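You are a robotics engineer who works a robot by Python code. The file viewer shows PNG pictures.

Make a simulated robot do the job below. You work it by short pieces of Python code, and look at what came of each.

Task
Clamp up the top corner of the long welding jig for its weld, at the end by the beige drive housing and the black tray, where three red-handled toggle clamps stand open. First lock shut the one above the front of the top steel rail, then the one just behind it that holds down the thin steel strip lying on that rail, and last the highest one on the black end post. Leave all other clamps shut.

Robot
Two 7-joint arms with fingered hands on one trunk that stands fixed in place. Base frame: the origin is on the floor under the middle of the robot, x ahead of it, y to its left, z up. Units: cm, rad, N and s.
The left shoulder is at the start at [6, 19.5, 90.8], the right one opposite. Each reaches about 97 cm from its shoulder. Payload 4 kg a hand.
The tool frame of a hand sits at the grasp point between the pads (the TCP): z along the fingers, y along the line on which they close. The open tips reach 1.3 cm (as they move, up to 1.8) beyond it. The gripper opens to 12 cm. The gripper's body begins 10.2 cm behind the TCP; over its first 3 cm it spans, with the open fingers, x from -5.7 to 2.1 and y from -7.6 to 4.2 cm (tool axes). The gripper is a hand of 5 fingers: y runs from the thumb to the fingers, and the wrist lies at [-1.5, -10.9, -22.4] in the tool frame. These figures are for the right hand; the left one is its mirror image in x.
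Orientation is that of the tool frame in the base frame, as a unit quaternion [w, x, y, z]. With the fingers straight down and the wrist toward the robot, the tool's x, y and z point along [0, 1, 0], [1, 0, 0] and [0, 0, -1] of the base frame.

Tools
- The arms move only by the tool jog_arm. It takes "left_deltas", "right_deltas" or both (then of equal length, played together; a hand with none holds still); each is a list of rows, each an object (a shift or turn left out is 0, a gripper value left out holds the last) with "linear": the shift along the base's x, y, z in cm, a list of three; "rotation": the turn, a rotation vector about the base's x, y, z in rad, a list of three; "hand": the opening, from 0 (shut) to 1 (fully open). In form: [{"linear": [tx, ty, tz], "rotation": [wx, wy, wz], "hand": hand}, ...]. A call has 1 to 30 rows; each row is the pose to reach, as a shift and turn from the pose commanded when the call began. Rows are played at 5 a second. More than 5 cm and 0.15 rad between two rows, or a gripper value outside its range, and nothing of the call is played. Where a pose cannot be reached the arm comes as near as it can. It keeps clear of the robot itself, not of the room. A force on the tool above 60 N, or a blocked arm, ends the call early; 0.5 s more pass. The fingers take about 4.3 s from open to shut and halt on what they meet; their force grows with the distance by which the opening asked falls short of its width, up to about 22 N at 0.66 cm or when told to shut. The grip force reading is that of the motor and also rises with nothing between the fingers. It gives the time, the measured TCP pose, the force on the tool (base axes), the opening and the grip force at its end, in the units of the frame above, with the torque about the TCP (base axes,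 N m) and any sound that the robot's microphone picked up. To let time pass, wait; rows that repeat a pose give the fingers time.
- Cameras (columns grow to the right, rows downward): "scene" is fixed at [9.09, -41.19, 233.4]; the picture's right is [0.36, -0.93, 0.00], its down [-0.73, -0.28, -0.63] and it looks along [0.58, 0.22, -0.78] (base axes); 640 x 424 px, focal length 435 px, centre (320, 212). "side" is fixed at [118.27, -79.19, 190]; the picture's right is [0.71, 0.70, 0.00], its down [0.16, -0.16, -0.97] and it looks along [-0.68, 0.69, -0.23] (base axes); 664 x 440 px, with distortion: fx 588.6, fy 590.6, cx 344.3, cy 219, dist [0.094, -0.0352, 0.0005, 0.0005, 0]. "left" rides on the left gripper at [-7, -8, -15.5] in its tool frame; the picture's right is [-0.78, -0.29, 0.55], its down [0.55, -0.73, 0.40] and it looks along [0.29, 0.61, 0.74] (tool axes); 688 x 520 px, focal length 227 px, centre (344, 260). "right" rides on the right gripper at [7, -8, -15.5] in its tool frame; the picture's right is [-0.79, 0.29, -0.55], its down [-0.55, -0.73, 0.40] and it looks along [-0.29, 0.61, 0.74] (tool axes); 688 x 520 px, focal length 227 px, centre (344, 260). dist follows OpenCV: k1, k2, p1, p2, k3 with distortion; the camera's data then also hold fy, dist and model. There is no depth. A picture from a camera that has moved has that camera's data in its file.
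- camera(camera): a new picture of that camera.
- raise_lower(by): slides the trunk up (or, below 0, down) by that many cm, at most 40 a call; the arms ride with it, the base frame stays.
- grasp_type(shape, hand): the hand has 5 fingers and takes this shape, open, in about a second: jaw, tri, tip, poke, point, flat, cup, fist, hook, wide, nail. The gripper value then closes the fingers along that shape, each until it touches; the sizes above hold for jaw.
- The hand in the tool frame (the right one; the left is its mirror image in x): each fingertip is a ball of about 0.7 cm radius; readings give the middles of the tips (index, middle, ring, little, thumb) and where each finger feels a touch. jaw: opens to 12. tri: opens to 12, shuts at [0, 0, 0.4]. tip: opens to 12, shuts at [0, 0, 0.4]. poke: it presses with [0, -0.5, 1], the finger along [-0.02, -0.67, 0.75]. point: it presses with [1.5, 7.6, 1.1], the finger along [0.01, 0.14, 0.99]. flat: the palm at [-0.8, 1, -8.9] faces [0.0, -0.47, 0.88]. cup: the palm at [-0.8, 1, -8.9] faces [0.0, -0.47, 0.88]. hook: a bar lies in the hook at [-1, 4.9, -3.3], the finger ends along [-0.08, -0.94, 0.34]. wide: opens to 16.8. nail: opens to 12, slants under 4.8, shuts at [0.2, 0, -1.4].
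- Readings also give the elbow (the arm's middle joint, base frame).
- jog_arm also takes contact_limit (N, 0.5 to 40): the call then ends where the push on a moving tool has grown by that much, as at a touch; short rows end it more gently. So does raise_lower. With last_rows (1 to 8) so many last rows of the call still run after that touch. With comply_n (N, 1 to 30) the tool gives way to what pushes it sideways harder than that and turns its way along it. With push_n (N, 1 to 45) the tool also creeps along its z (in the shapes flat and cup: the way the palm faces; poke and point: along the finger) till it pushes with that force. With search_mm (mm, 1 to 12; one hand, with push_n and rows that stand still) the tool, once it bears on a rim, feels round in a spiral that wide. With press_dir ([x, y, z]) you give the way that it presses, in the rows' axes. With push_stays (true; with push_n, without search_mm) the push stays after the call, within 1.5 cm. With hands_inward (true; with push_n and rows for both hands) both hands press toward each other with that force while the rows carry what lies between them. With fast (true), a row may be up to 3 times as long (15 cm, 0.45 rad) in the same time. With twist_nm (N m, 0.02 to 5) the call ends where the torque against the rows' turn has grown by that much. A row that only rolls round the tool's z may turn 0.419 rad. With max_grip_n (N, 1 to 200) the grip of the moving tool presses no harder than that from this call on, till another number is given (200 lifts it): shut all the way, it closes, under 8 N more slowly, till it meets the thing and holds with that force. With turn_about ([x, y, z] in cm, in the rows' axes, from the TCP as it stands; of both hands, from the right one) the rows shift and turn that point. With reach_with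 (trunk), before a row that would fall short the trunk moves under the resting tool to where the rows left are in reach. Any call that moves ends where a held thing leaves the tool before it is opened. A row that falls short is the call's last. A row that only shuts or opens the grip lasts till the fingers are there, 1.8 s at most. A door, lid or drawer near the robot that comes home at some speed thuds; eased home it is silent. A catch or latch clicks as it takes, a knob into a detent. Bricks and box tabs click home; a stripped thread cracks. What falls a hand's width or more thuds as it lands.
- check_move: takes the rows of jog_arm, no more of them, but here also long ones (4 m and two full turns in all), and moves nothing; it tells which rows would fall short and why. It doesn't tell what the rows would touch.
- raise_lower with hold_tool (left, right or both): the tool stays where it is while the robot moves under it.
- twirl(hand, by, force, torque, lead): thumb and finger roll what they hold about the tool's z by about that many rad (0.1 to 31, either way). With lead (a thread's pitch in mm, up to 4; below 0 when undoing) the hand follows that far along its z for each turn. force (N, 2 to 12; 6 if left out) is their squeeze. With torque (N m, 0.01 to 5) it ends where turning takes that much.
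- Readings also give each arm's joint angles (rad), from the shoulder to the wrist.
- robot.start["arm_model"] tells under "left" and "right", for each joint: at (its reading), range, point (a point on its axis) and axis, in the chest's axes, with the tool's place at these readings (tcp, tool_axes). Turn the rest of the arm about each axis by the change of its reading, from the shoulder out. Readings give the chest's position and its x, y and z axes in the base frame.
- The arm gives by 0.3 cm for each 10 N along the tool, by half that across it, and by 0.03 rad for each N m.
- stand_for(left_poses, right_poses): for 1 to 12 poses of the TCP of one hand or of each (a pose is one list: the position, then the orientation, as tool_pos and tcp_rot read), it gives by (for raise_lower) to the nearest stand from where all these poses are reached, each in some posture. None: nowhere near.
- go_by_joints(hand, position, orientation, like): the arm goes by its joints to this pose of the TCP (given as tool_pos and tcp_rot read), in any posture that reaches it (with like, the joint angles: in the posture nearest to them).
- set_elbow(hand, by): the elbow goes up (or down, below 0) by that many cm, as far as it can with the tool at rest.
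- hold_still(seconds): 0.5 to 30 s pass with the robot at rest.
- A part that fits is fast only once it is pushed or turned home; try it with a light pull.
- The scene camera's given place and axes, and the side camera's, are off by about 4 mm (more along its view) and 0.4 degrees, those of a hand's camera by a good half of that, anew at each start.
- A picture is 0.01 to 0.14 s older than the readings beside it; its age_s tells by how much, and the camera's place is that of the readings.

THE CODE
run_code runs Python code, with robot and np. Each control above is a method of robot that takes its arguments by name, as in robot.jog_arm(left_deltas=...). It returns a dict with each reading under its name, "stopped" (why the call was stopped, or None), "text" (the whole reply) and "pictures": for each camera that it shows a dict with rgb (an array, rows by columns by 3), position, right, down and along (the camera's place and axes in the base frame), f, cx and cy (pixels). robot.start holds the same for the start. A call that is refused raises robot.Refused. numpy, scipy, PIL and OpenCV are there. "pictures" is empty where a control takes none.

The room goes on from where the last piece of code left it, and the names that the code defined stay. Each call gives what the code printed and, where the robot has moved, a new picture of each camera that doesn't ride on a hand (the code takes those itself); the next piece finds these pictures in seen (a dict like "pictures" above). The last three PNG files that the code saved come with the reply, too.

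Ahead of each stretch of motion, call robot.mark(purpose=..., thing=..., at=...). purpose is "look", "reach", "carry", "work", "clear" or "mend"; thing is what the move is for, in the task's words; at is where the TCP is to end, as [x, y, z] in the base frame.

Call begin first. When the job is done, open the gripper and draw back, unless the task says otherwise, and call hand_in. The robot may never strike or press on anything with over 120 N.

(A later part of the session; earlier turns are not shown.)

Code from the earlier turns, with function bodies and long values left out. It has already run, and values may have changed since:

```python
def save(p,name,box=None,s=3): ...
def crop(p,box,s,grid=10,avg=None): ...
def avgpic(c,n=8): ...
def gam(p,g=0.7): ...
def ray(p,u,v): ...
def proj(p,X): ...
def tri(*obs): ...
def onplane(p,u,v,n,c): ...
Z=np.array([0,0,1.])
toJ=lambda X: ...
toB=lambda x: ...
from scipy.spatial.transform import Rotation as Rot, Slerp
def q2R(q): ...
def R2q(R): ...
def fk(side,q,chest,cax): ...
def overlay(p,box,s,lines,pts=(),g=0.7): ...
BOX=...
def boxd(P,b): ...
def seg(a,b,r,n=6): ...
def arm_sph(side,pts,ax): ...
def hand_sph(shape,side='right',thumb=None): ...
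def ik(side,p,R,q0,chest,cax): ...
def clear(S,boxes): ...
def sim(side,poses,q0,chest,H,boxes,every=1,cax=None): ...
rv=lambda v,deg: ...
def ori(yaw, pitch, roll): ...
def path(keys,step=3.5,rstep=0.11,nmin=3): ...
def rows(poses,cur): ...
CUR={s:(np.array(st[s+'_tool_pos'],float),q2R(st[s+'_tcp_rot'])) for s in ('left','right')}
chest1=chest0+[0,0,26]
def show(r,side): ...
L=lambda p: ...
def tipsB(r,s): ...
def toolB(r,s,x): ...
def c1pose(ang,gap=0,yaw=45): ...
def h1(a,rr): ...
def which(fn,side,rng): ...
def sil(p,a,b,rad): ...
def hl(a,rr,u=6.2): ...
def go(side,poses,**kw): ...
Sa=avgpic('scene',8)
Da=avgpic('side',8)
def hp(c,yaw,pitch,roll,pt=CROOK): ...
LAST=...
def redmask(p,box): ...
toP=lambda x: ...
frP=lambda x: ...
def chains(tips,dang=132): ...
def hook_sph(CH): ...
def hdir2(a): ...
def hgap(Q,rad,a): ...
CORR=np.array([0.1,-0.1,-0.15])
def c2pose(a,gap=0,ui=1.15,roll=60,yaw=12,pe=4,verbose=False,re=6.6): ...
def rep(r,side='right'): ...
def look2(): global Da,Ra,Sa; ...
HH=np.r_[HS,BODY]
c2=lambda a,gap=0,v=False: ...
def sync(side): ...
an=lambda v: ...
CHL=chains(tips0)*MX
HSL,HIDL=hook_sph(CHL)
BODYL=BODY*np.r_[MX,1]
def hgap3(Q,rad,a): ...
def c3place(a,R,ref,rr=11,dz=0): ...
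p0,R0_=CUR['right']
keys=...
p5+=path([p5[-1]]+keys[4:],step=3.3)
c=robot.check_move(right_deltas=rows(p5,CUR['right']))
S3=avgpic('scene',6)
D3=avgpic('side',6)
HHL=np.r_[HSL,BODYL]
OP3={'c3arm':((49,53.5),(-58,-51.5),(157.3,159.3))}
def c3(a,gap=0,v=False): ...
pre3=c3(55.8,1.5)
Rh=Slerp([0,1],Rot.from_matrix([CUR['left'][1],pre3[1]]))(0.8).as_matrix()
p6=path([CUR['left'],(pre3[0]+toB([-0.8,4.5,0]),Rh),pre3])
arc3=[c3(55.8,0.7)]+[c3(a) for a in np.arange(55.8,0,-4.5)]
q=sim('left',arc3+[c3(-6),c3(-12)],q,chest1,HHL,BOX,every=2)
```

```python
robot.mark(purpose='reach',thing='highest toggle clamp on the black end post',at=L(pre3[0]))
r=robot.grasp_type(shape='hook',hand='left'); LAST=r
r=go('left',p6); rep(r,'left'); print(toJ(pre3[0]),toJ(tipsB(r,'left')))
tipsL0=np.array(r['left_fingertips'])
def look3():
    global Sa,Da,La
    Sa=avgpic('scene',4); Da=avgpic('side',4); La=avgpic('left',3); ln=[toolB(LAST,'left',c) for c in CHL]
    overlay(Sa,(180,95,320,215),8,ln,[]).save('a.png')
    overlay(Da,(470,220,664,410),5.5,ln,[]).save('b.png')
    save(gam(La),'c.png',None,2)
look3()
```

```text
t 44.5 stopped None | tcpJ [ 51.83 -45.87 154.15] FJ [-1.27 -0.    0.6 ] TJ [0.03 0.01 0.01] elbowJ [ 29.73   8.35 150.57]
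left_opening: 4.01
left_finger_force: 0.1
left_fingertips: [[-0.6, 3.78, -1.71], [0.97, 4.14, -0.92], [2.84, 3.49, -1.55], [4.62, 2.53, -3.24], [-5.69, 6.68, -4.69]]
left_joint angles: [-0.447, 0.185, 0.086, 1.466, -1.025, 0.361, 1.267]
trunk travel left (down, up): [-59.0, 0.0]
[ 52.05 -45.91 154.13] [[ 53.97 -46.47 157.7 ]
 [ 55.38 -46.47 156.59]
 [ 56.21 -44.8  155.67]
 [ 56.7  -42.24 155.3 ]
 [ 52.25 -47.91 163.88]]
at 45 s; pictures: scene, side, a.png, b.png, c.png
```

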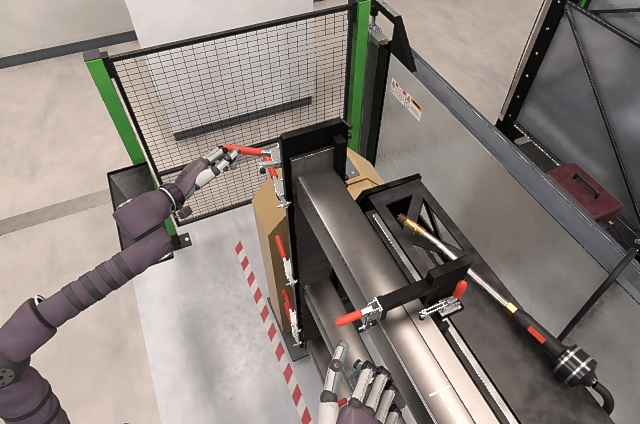

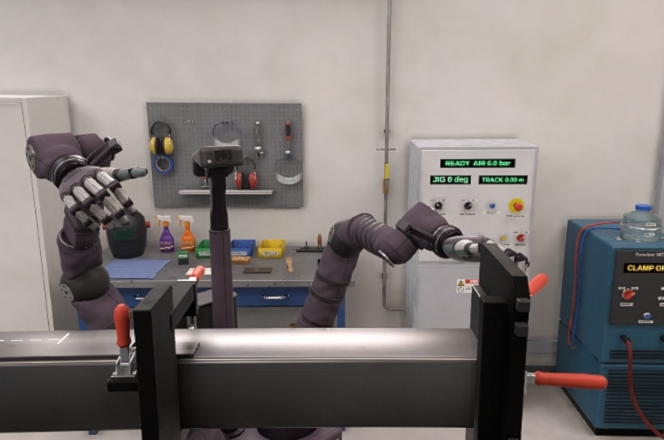

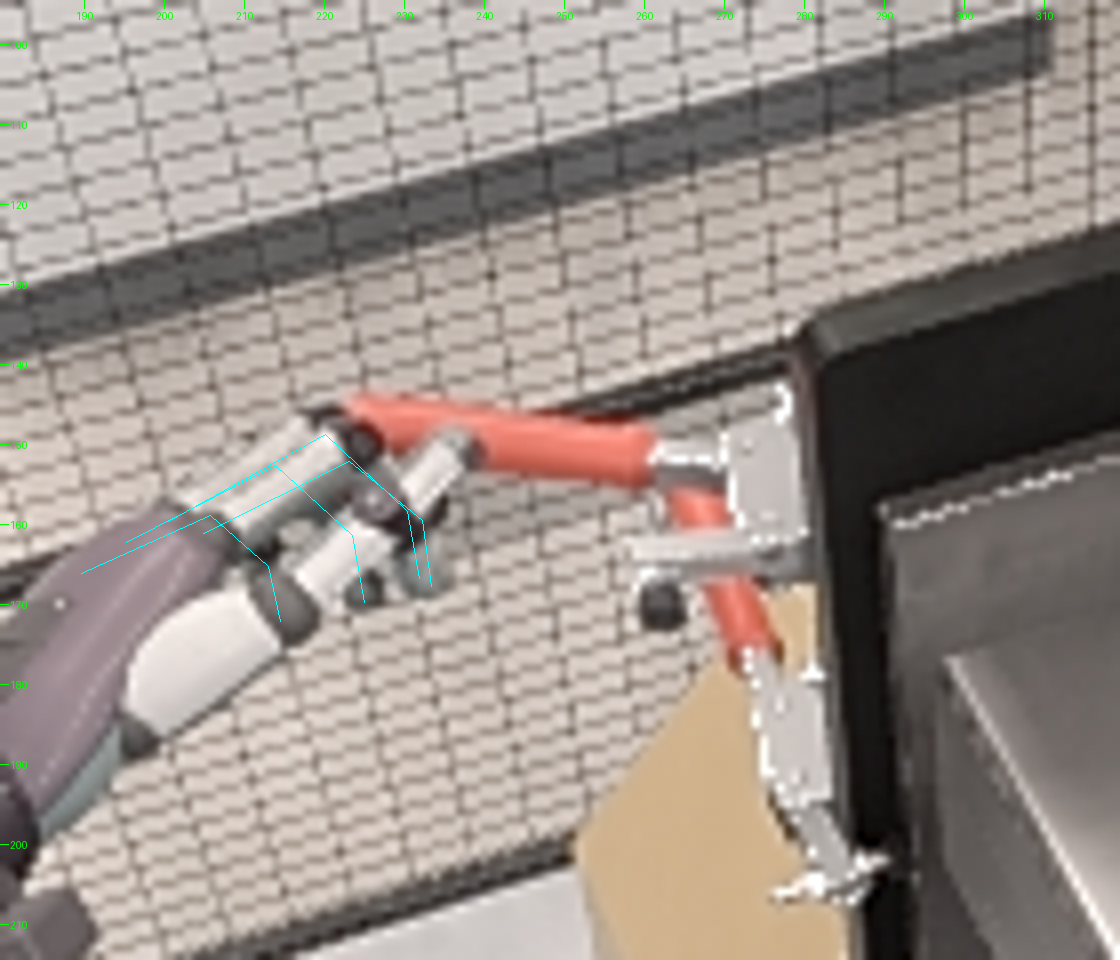

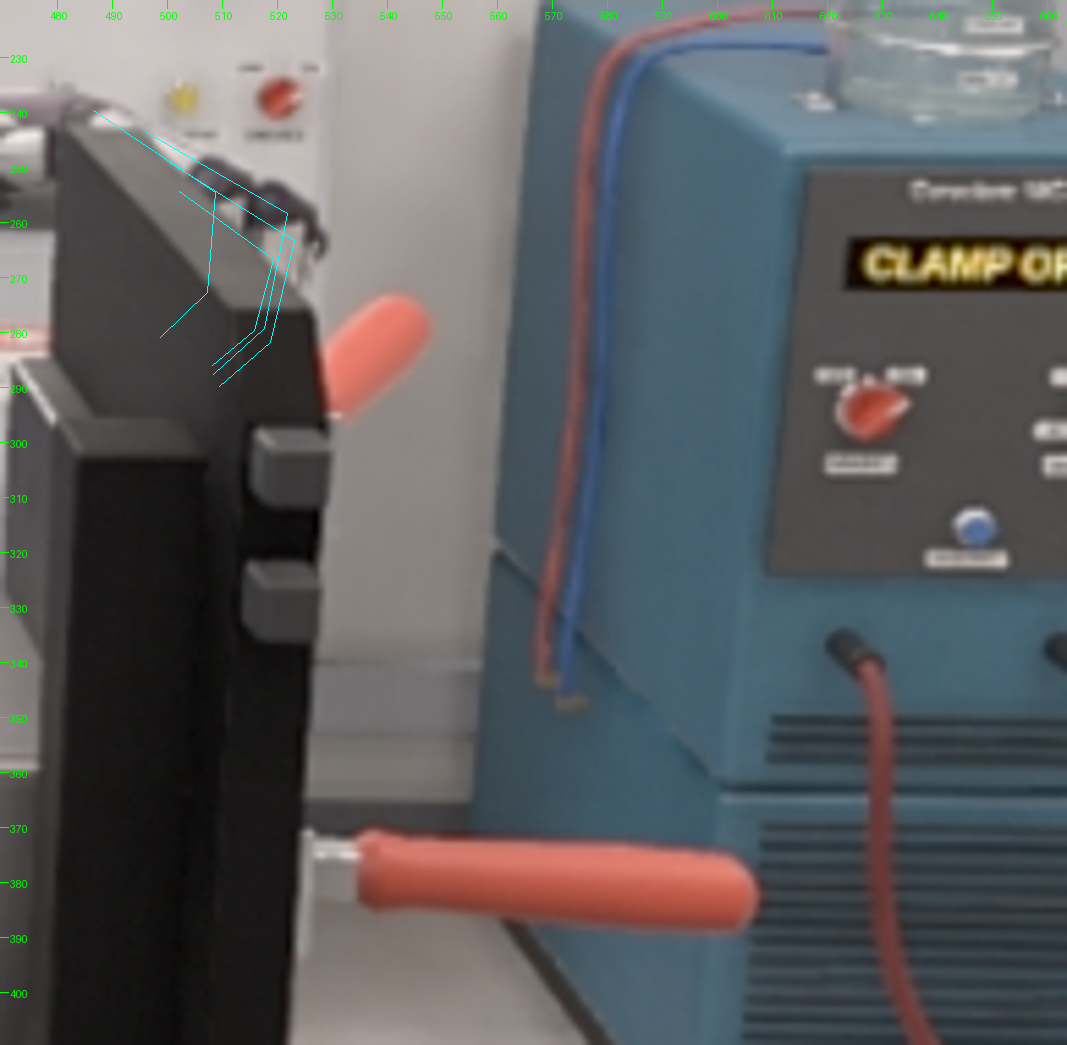

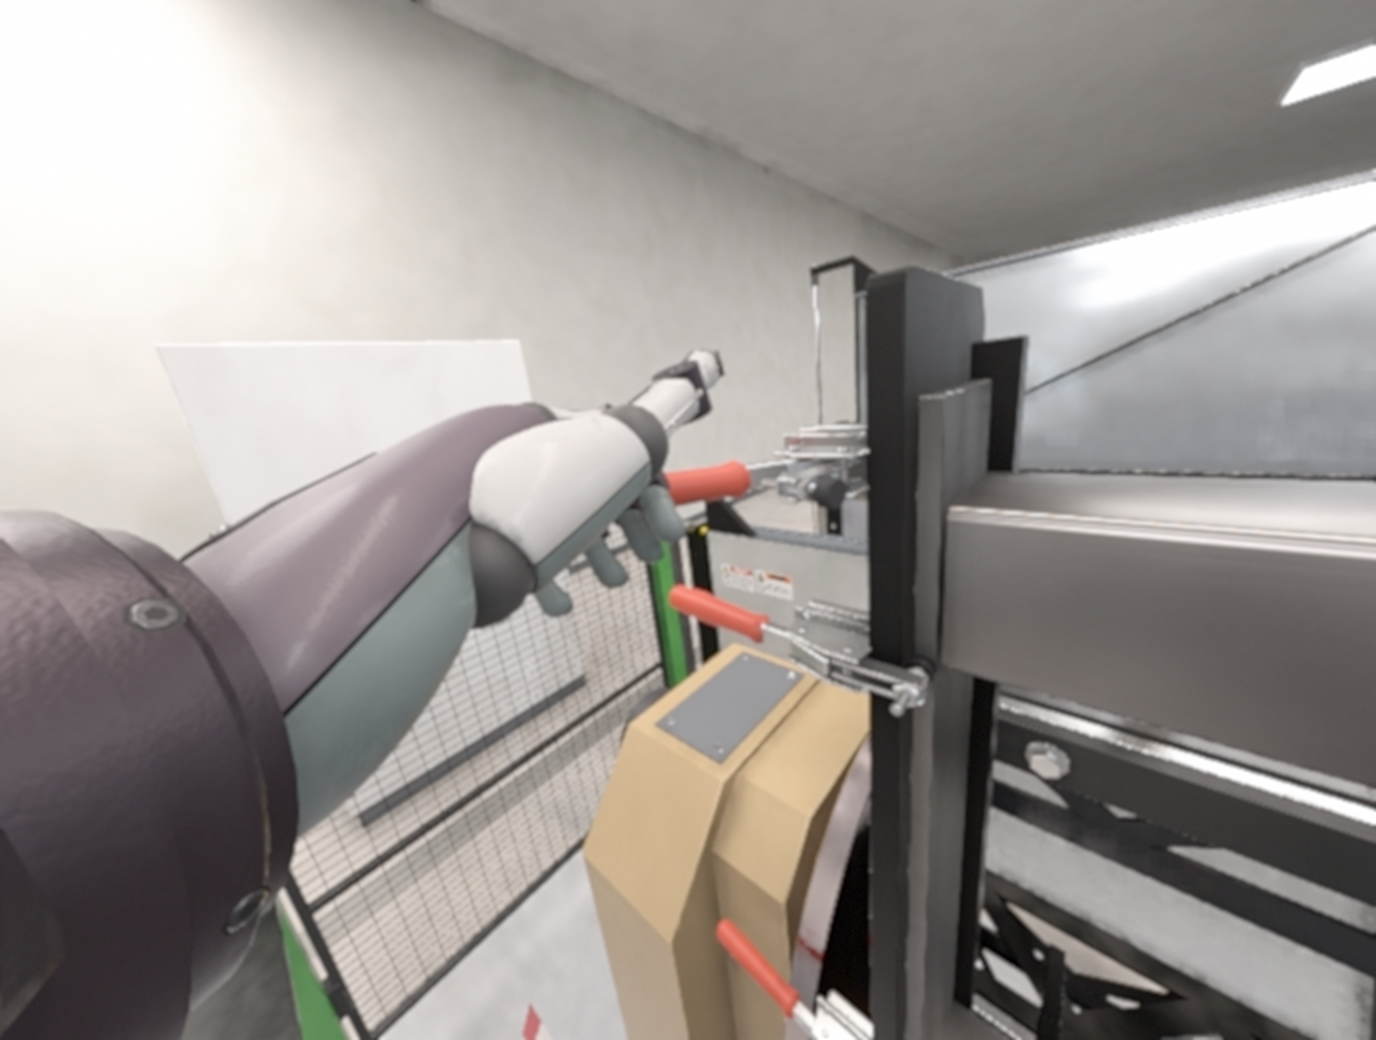

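```python
robot.mark(purpose='work',thing='highest toggle clamp on the black end post',at=L(c3(-7)[0]))
arc3=[c3(55.8,0.7)]+[c3(a) for a in np.linspace(55.8,-1,14)]
r=go('left',arc3,contact_limit=25); rep(r,'left'); print(np.array(r['left_fingertips'])-tipsL0)
look3()
```

```text
t 51.1 stopped None | tcpJ [ 60.05 -54.92 154.36] FJ [-0.49 -0.92  0.7 ] TJ [0.03 0.   0.04] elbowJ [ 35.33  -1.62 145.28]
left_opening: 4.01
left_finger_force: 0.1
left_fingertips: [[-0.6, 3.78, -1.71], [0.96, 4.12, -0.91], [2.84, 3.49, -1.55], [4.62, 2.53, -3.24], [-5.69, 6.68, -4.69]]
left_joint angles: [-0.215, 0.532, 0.314, 1.03, -0.805, 0.204, 0.927]
trunk travel left (down, up): [-59.0, 0.0]
[[ 0.    0.    0.  ]
 [-0.01 -0.02  0.01]
 [ 0.    0.    0.  ]
 [ 0.    0.    0.  ]
 [ 0.    0.    0.  ]]
at 51 s; pictures: scene, side, a.png, b.png, c.png
```

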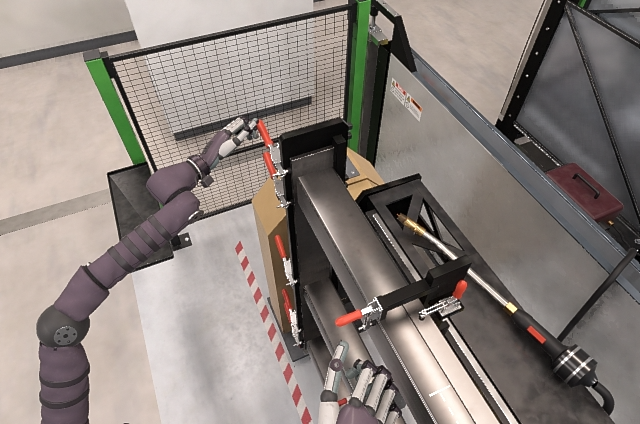

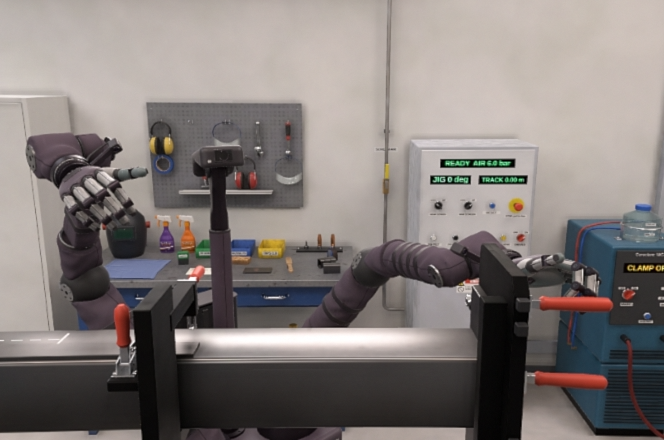

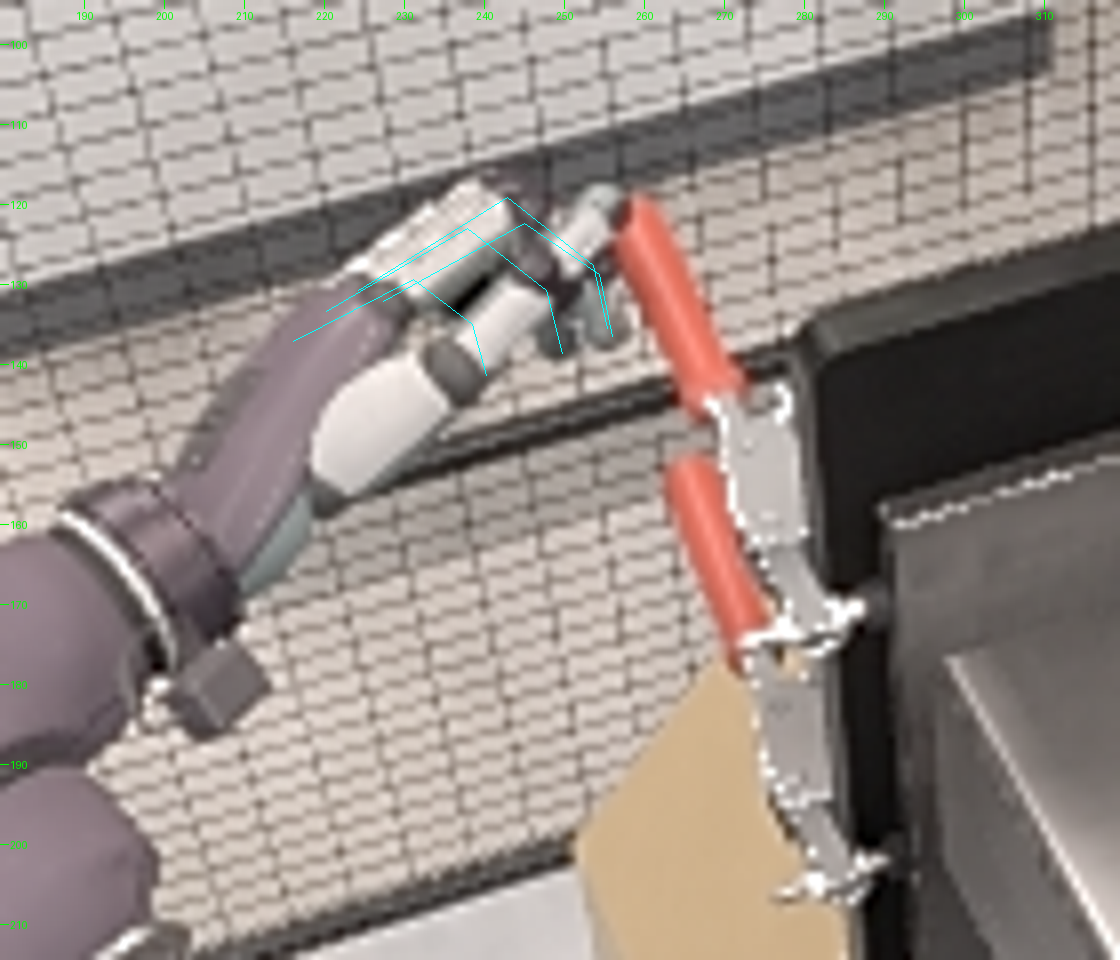

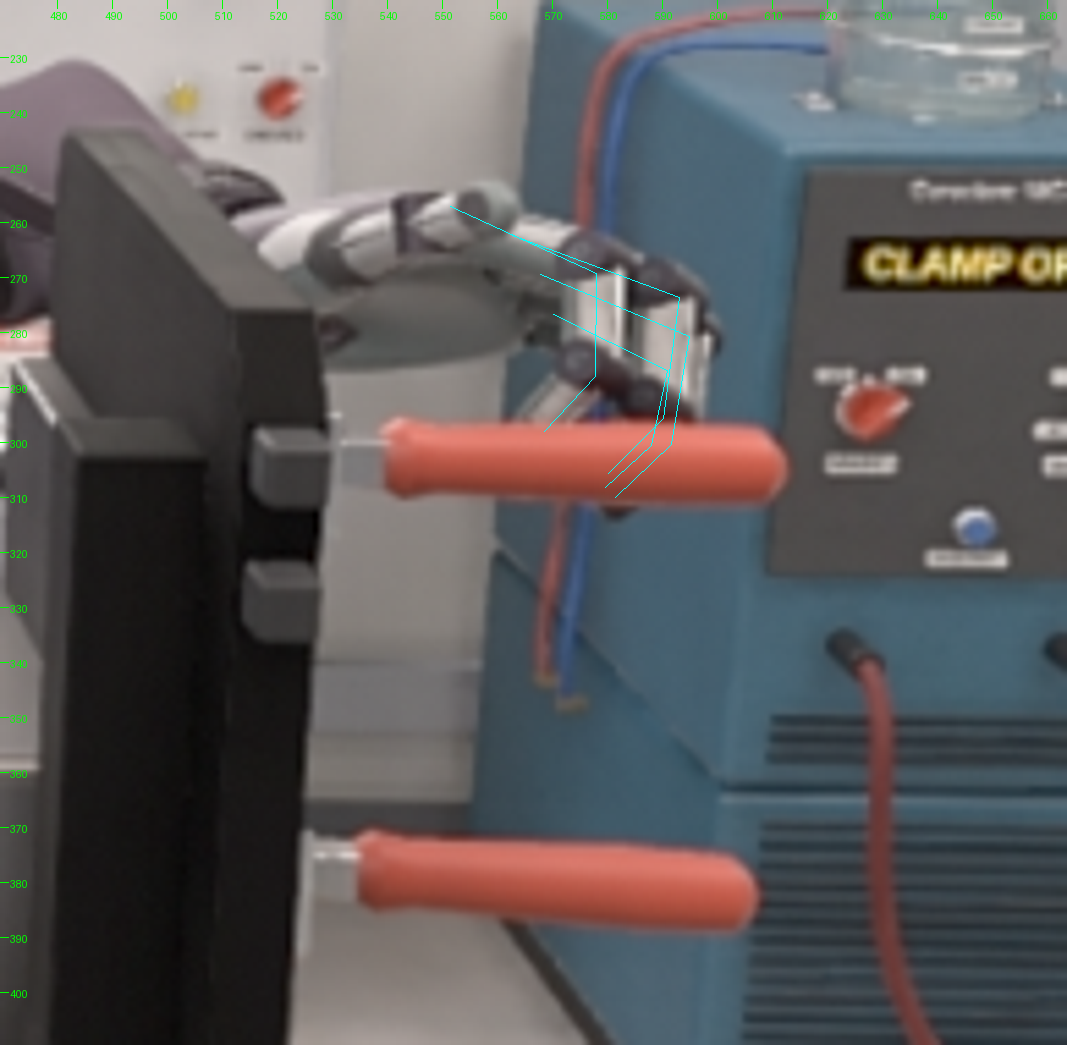

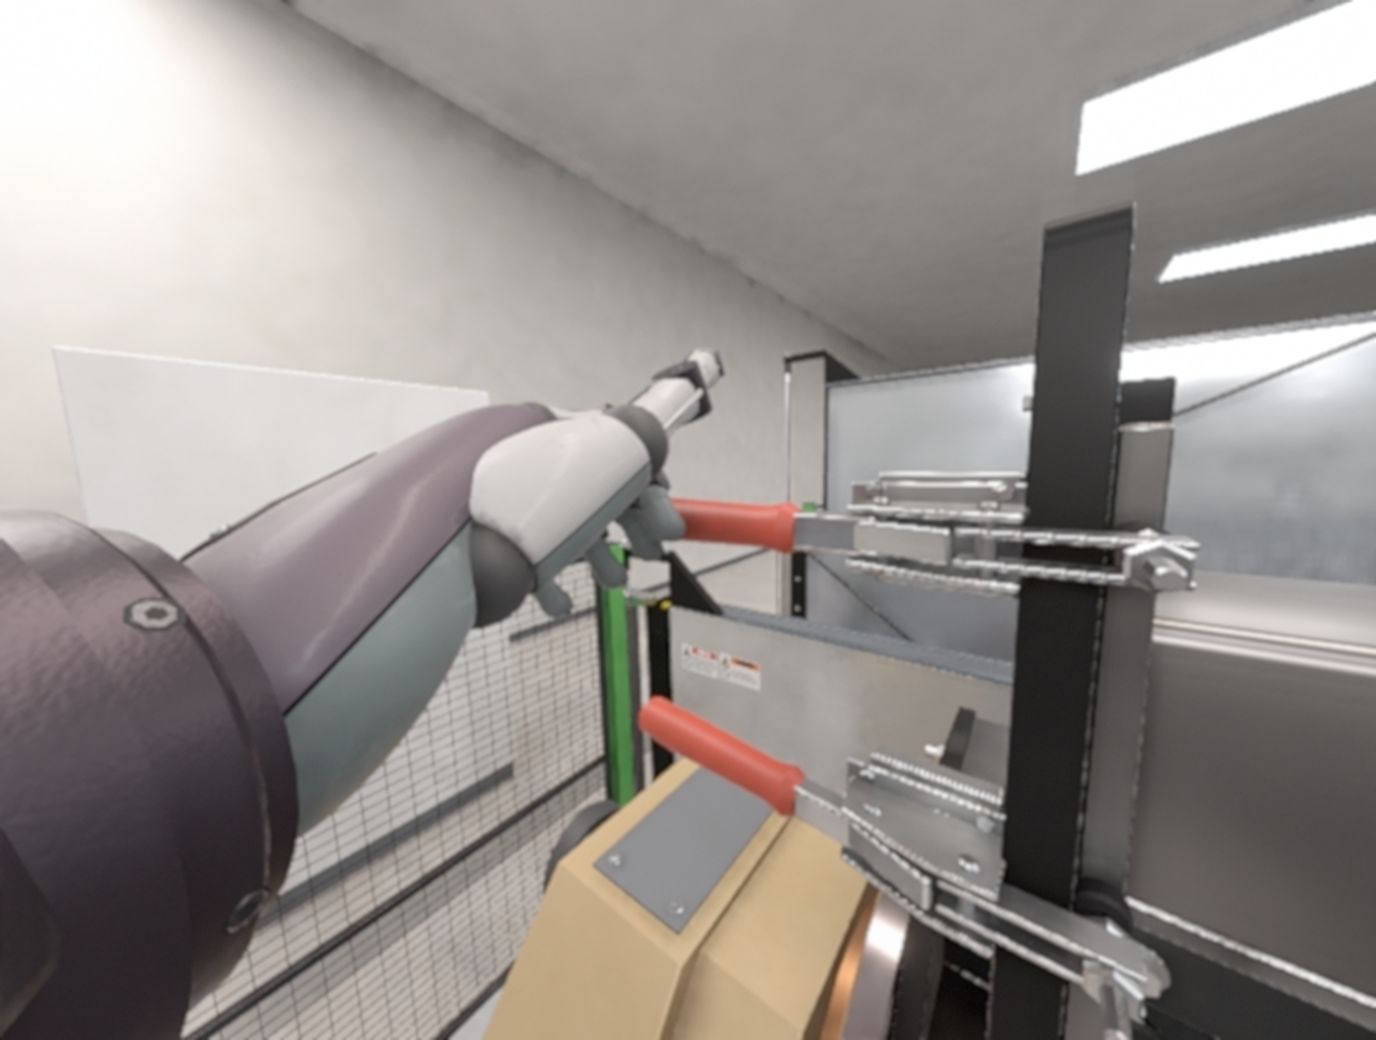

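```python
p0,R0_=CUR['left']
r=go('left',[(p0+toB([0,-1,-0.1])*d,R0_) for d in np.arange(0.3,1.51,0.3)],contact_limit=30); rep(r,'left'); print(np.array(r['left_fingertips'])-tipsL0)
look3()
```

```text
t 52.8 stopped None | tcpJ [ 60.36 -55.71 154.73] FJ [-3.06 13.5   0.2 ] TJ [-0.45 -0.09  0.51] elbowJ [ 35.    -3.03 145.11]
   left_touch: [-, [0.89, 5.18, -0.83], -, -, -]
left_opening: 3.95
left_finger_force: 0.1
left_fingertips: [[-0.71, 3.62, -1.7], [1.09, 3.72, -1.08], [2.84, 3.49, -1.55], [4.62, 2.53, -3.24], [-5.69, 6.68, -4.69]]
left_joint angles: [-0.257, 0.571, 0.264, 0.977, -0.824, 0.195, 0.963]
trunk travel left (down, up): [-59.0, 0.0]
[[-0.11 -0.16  0.01]
 [ 0.12 -0.42 -0.16]
 [ 0.    0.    0.  ]
 [ 0.    0.    0.  ]
 [ 0.    0.    0.  ]]
at 53 s; pictures: scene, side, a.png, b.png, c.png
```

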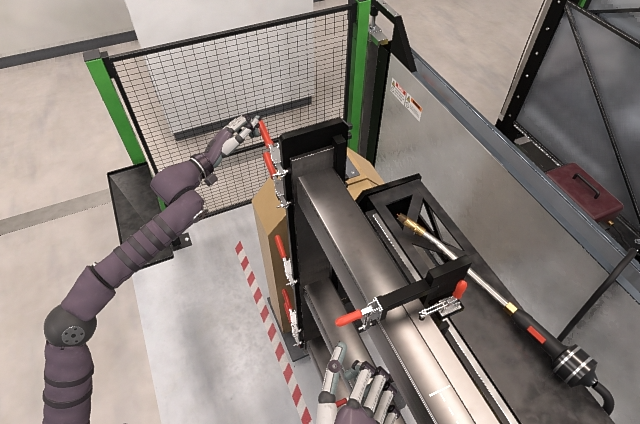

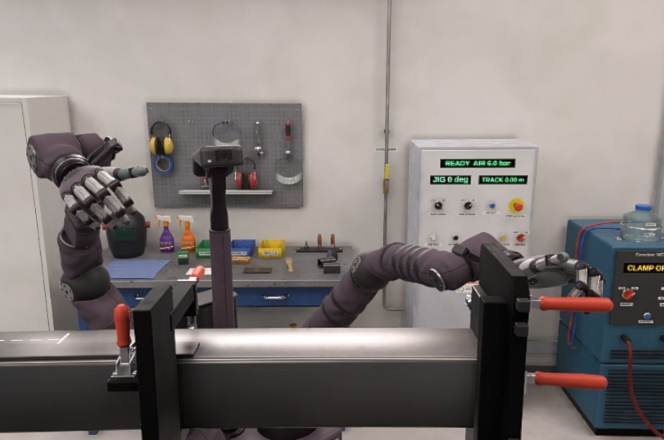

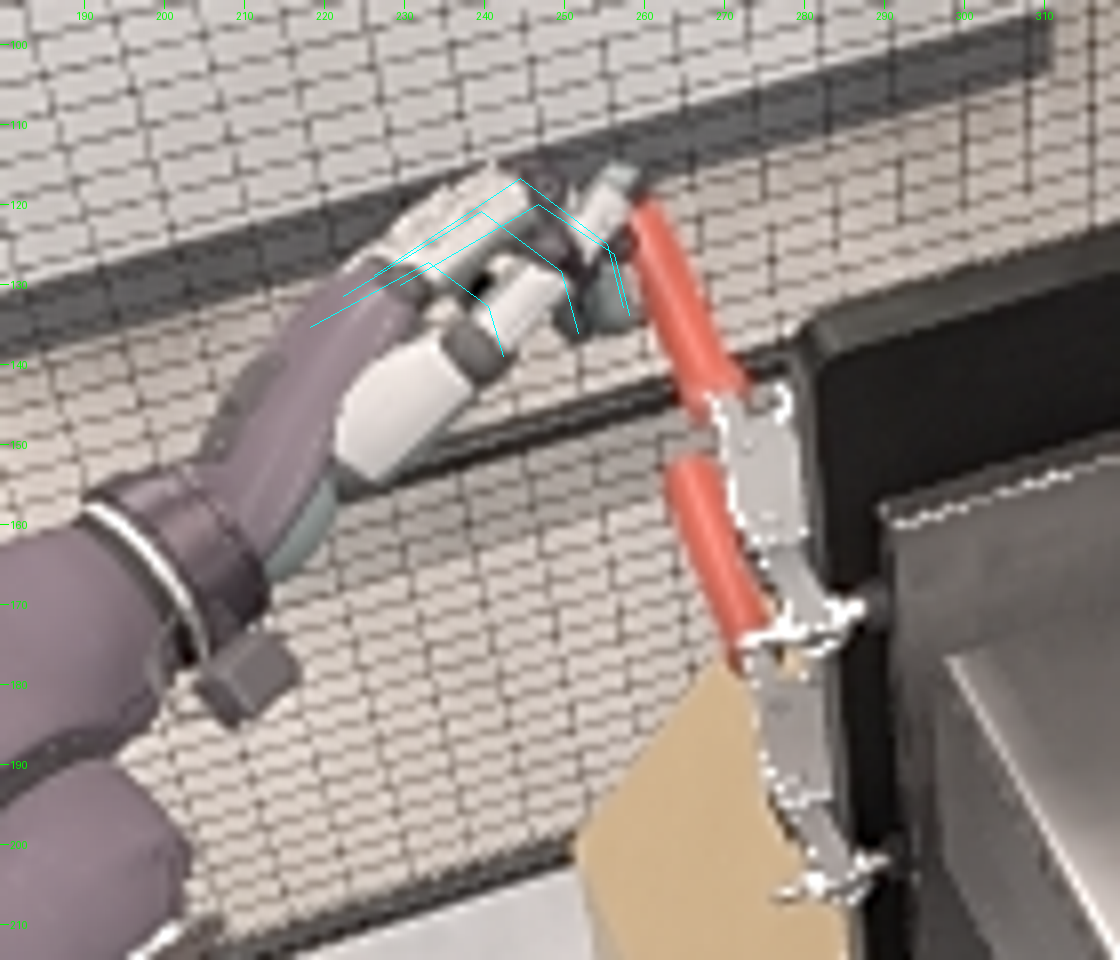

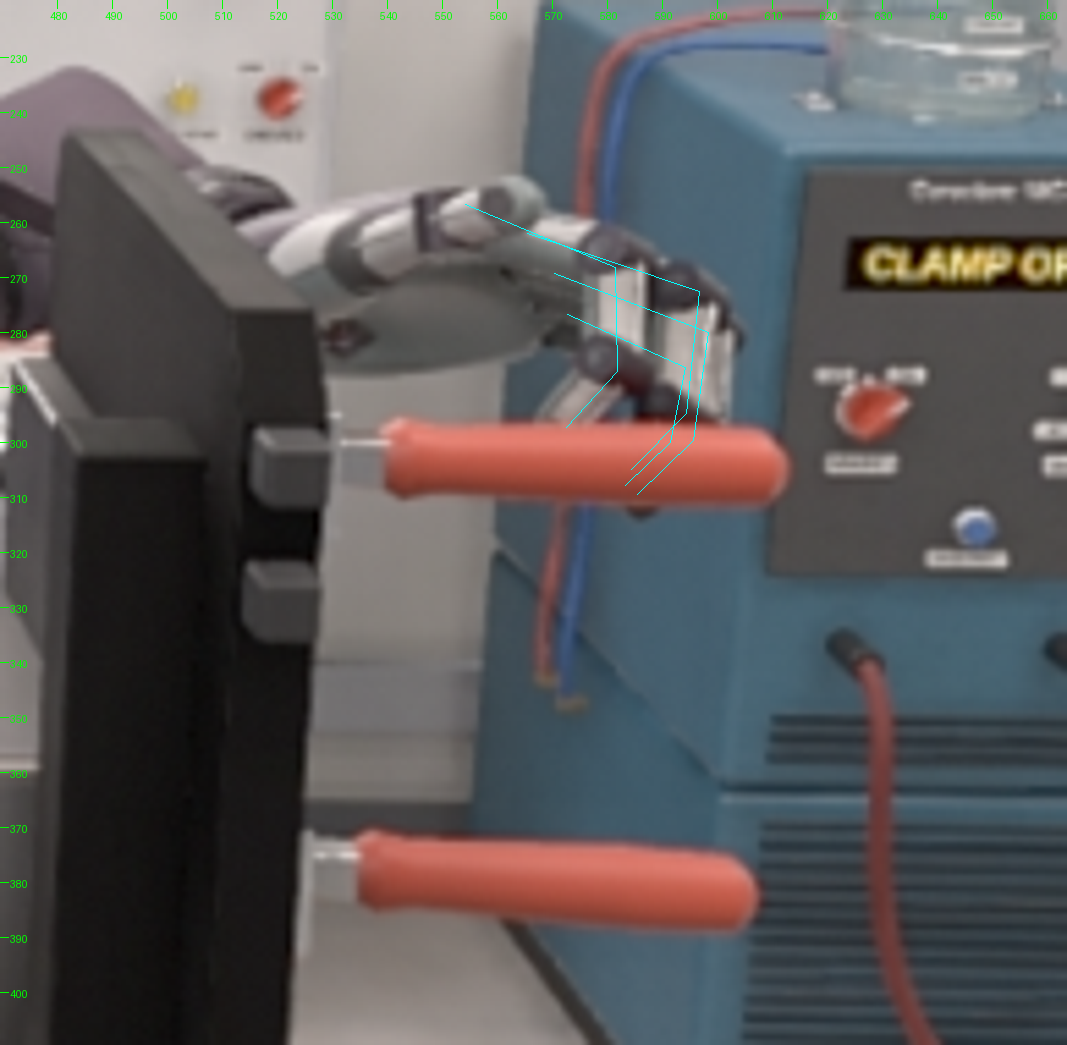

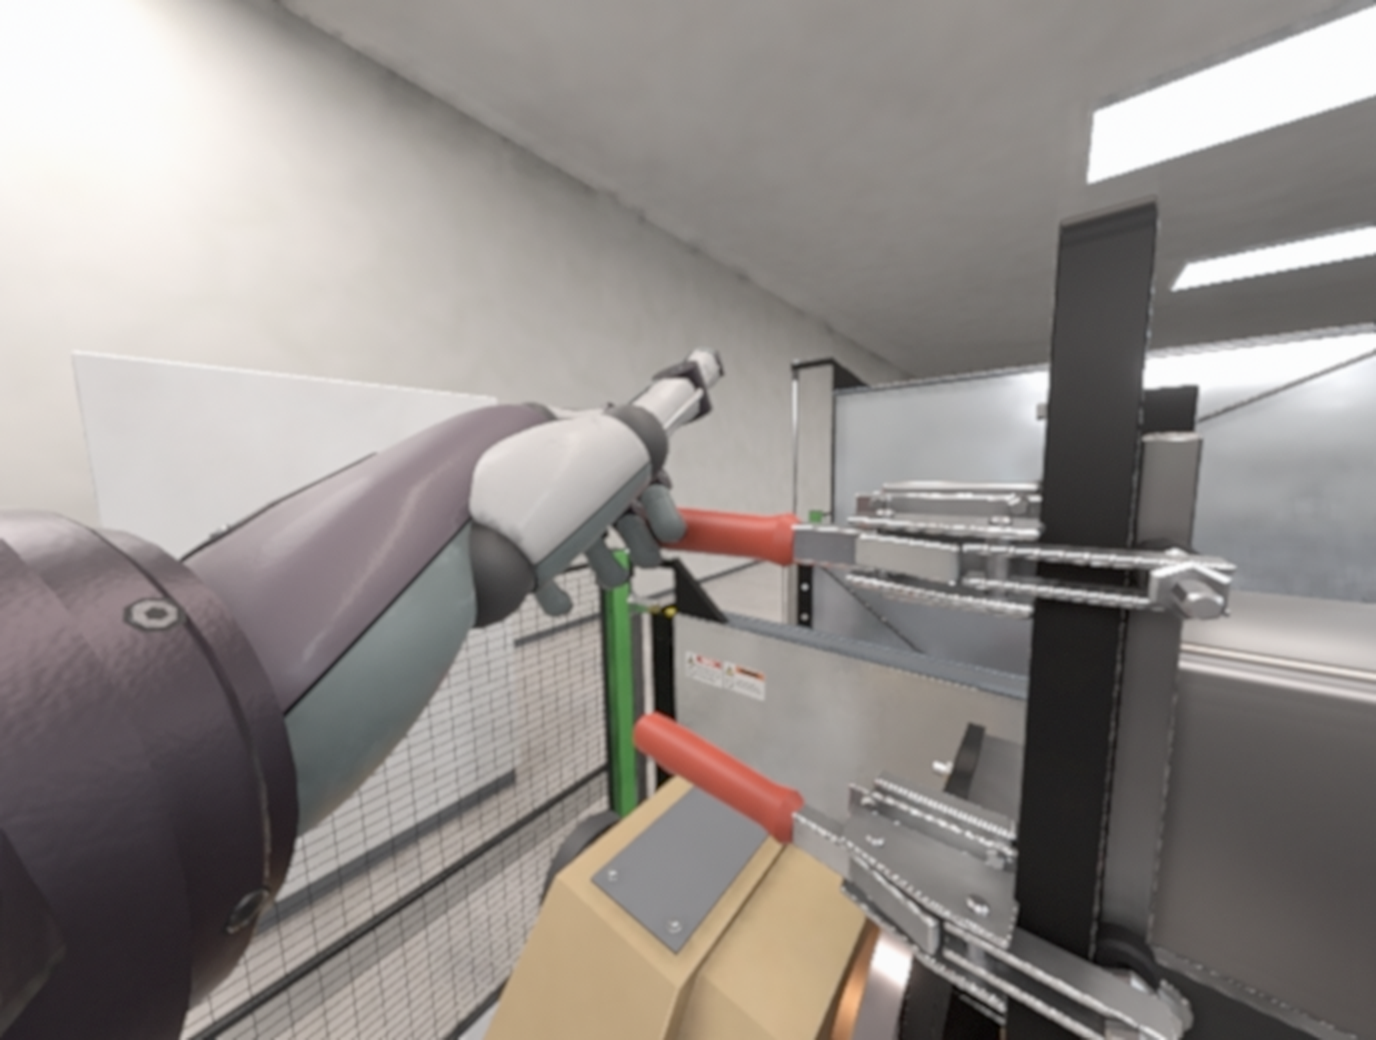

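```python
p0,R0_=CUR['left']
r=go('left',[(p0+toB([-0.1,-1,-0.4])*d,R0_) for d in np.arange(0.3,1.21,0.3)],contact_limit=28); rep(r,'left'); print(np.array(r['left_fingertips'])-tipsL0)
look3()
```

```text
t 54.2 stopped None | tcpJ [ 60.71 -56.28 154.43] FJ [-2.73 23.61 -3.3 ] TJ [-0.73  0.03  0.82] elbowJ [ 35.32  -4.03 144.96]
   left_touch: [[-1.06, 3.94, -1.07], [0.65, 4.97, -0.6], -, -, -]
   heard: click
left_opening: 3.97
left_finger_force: 0.2
left_fingertips: [[-0.71, 3.71, -1.82], [1.02, 3.9, -0.88], [2.84, 3.49, -1.55], [4.62, 2.53, -3.24], [-5.69, 6.68, -4.69]]
left_joint angles: [-0.291, 0.593, 0.206, 0.956, -0.834, 0.178, 1.005]
trunk travel left (down, up): [-59.0, 0.0]
[[-0.11 -0.07 -0.11]
 [ 0.05 -0.24  0.04]
 [ 0.    0.    0.  ]
 [ 0.    0.    0.  ]
 [ 0.    0.    0.  ]]
at 54 s; pictures: scene, side, a.png, b.png, c.png
```

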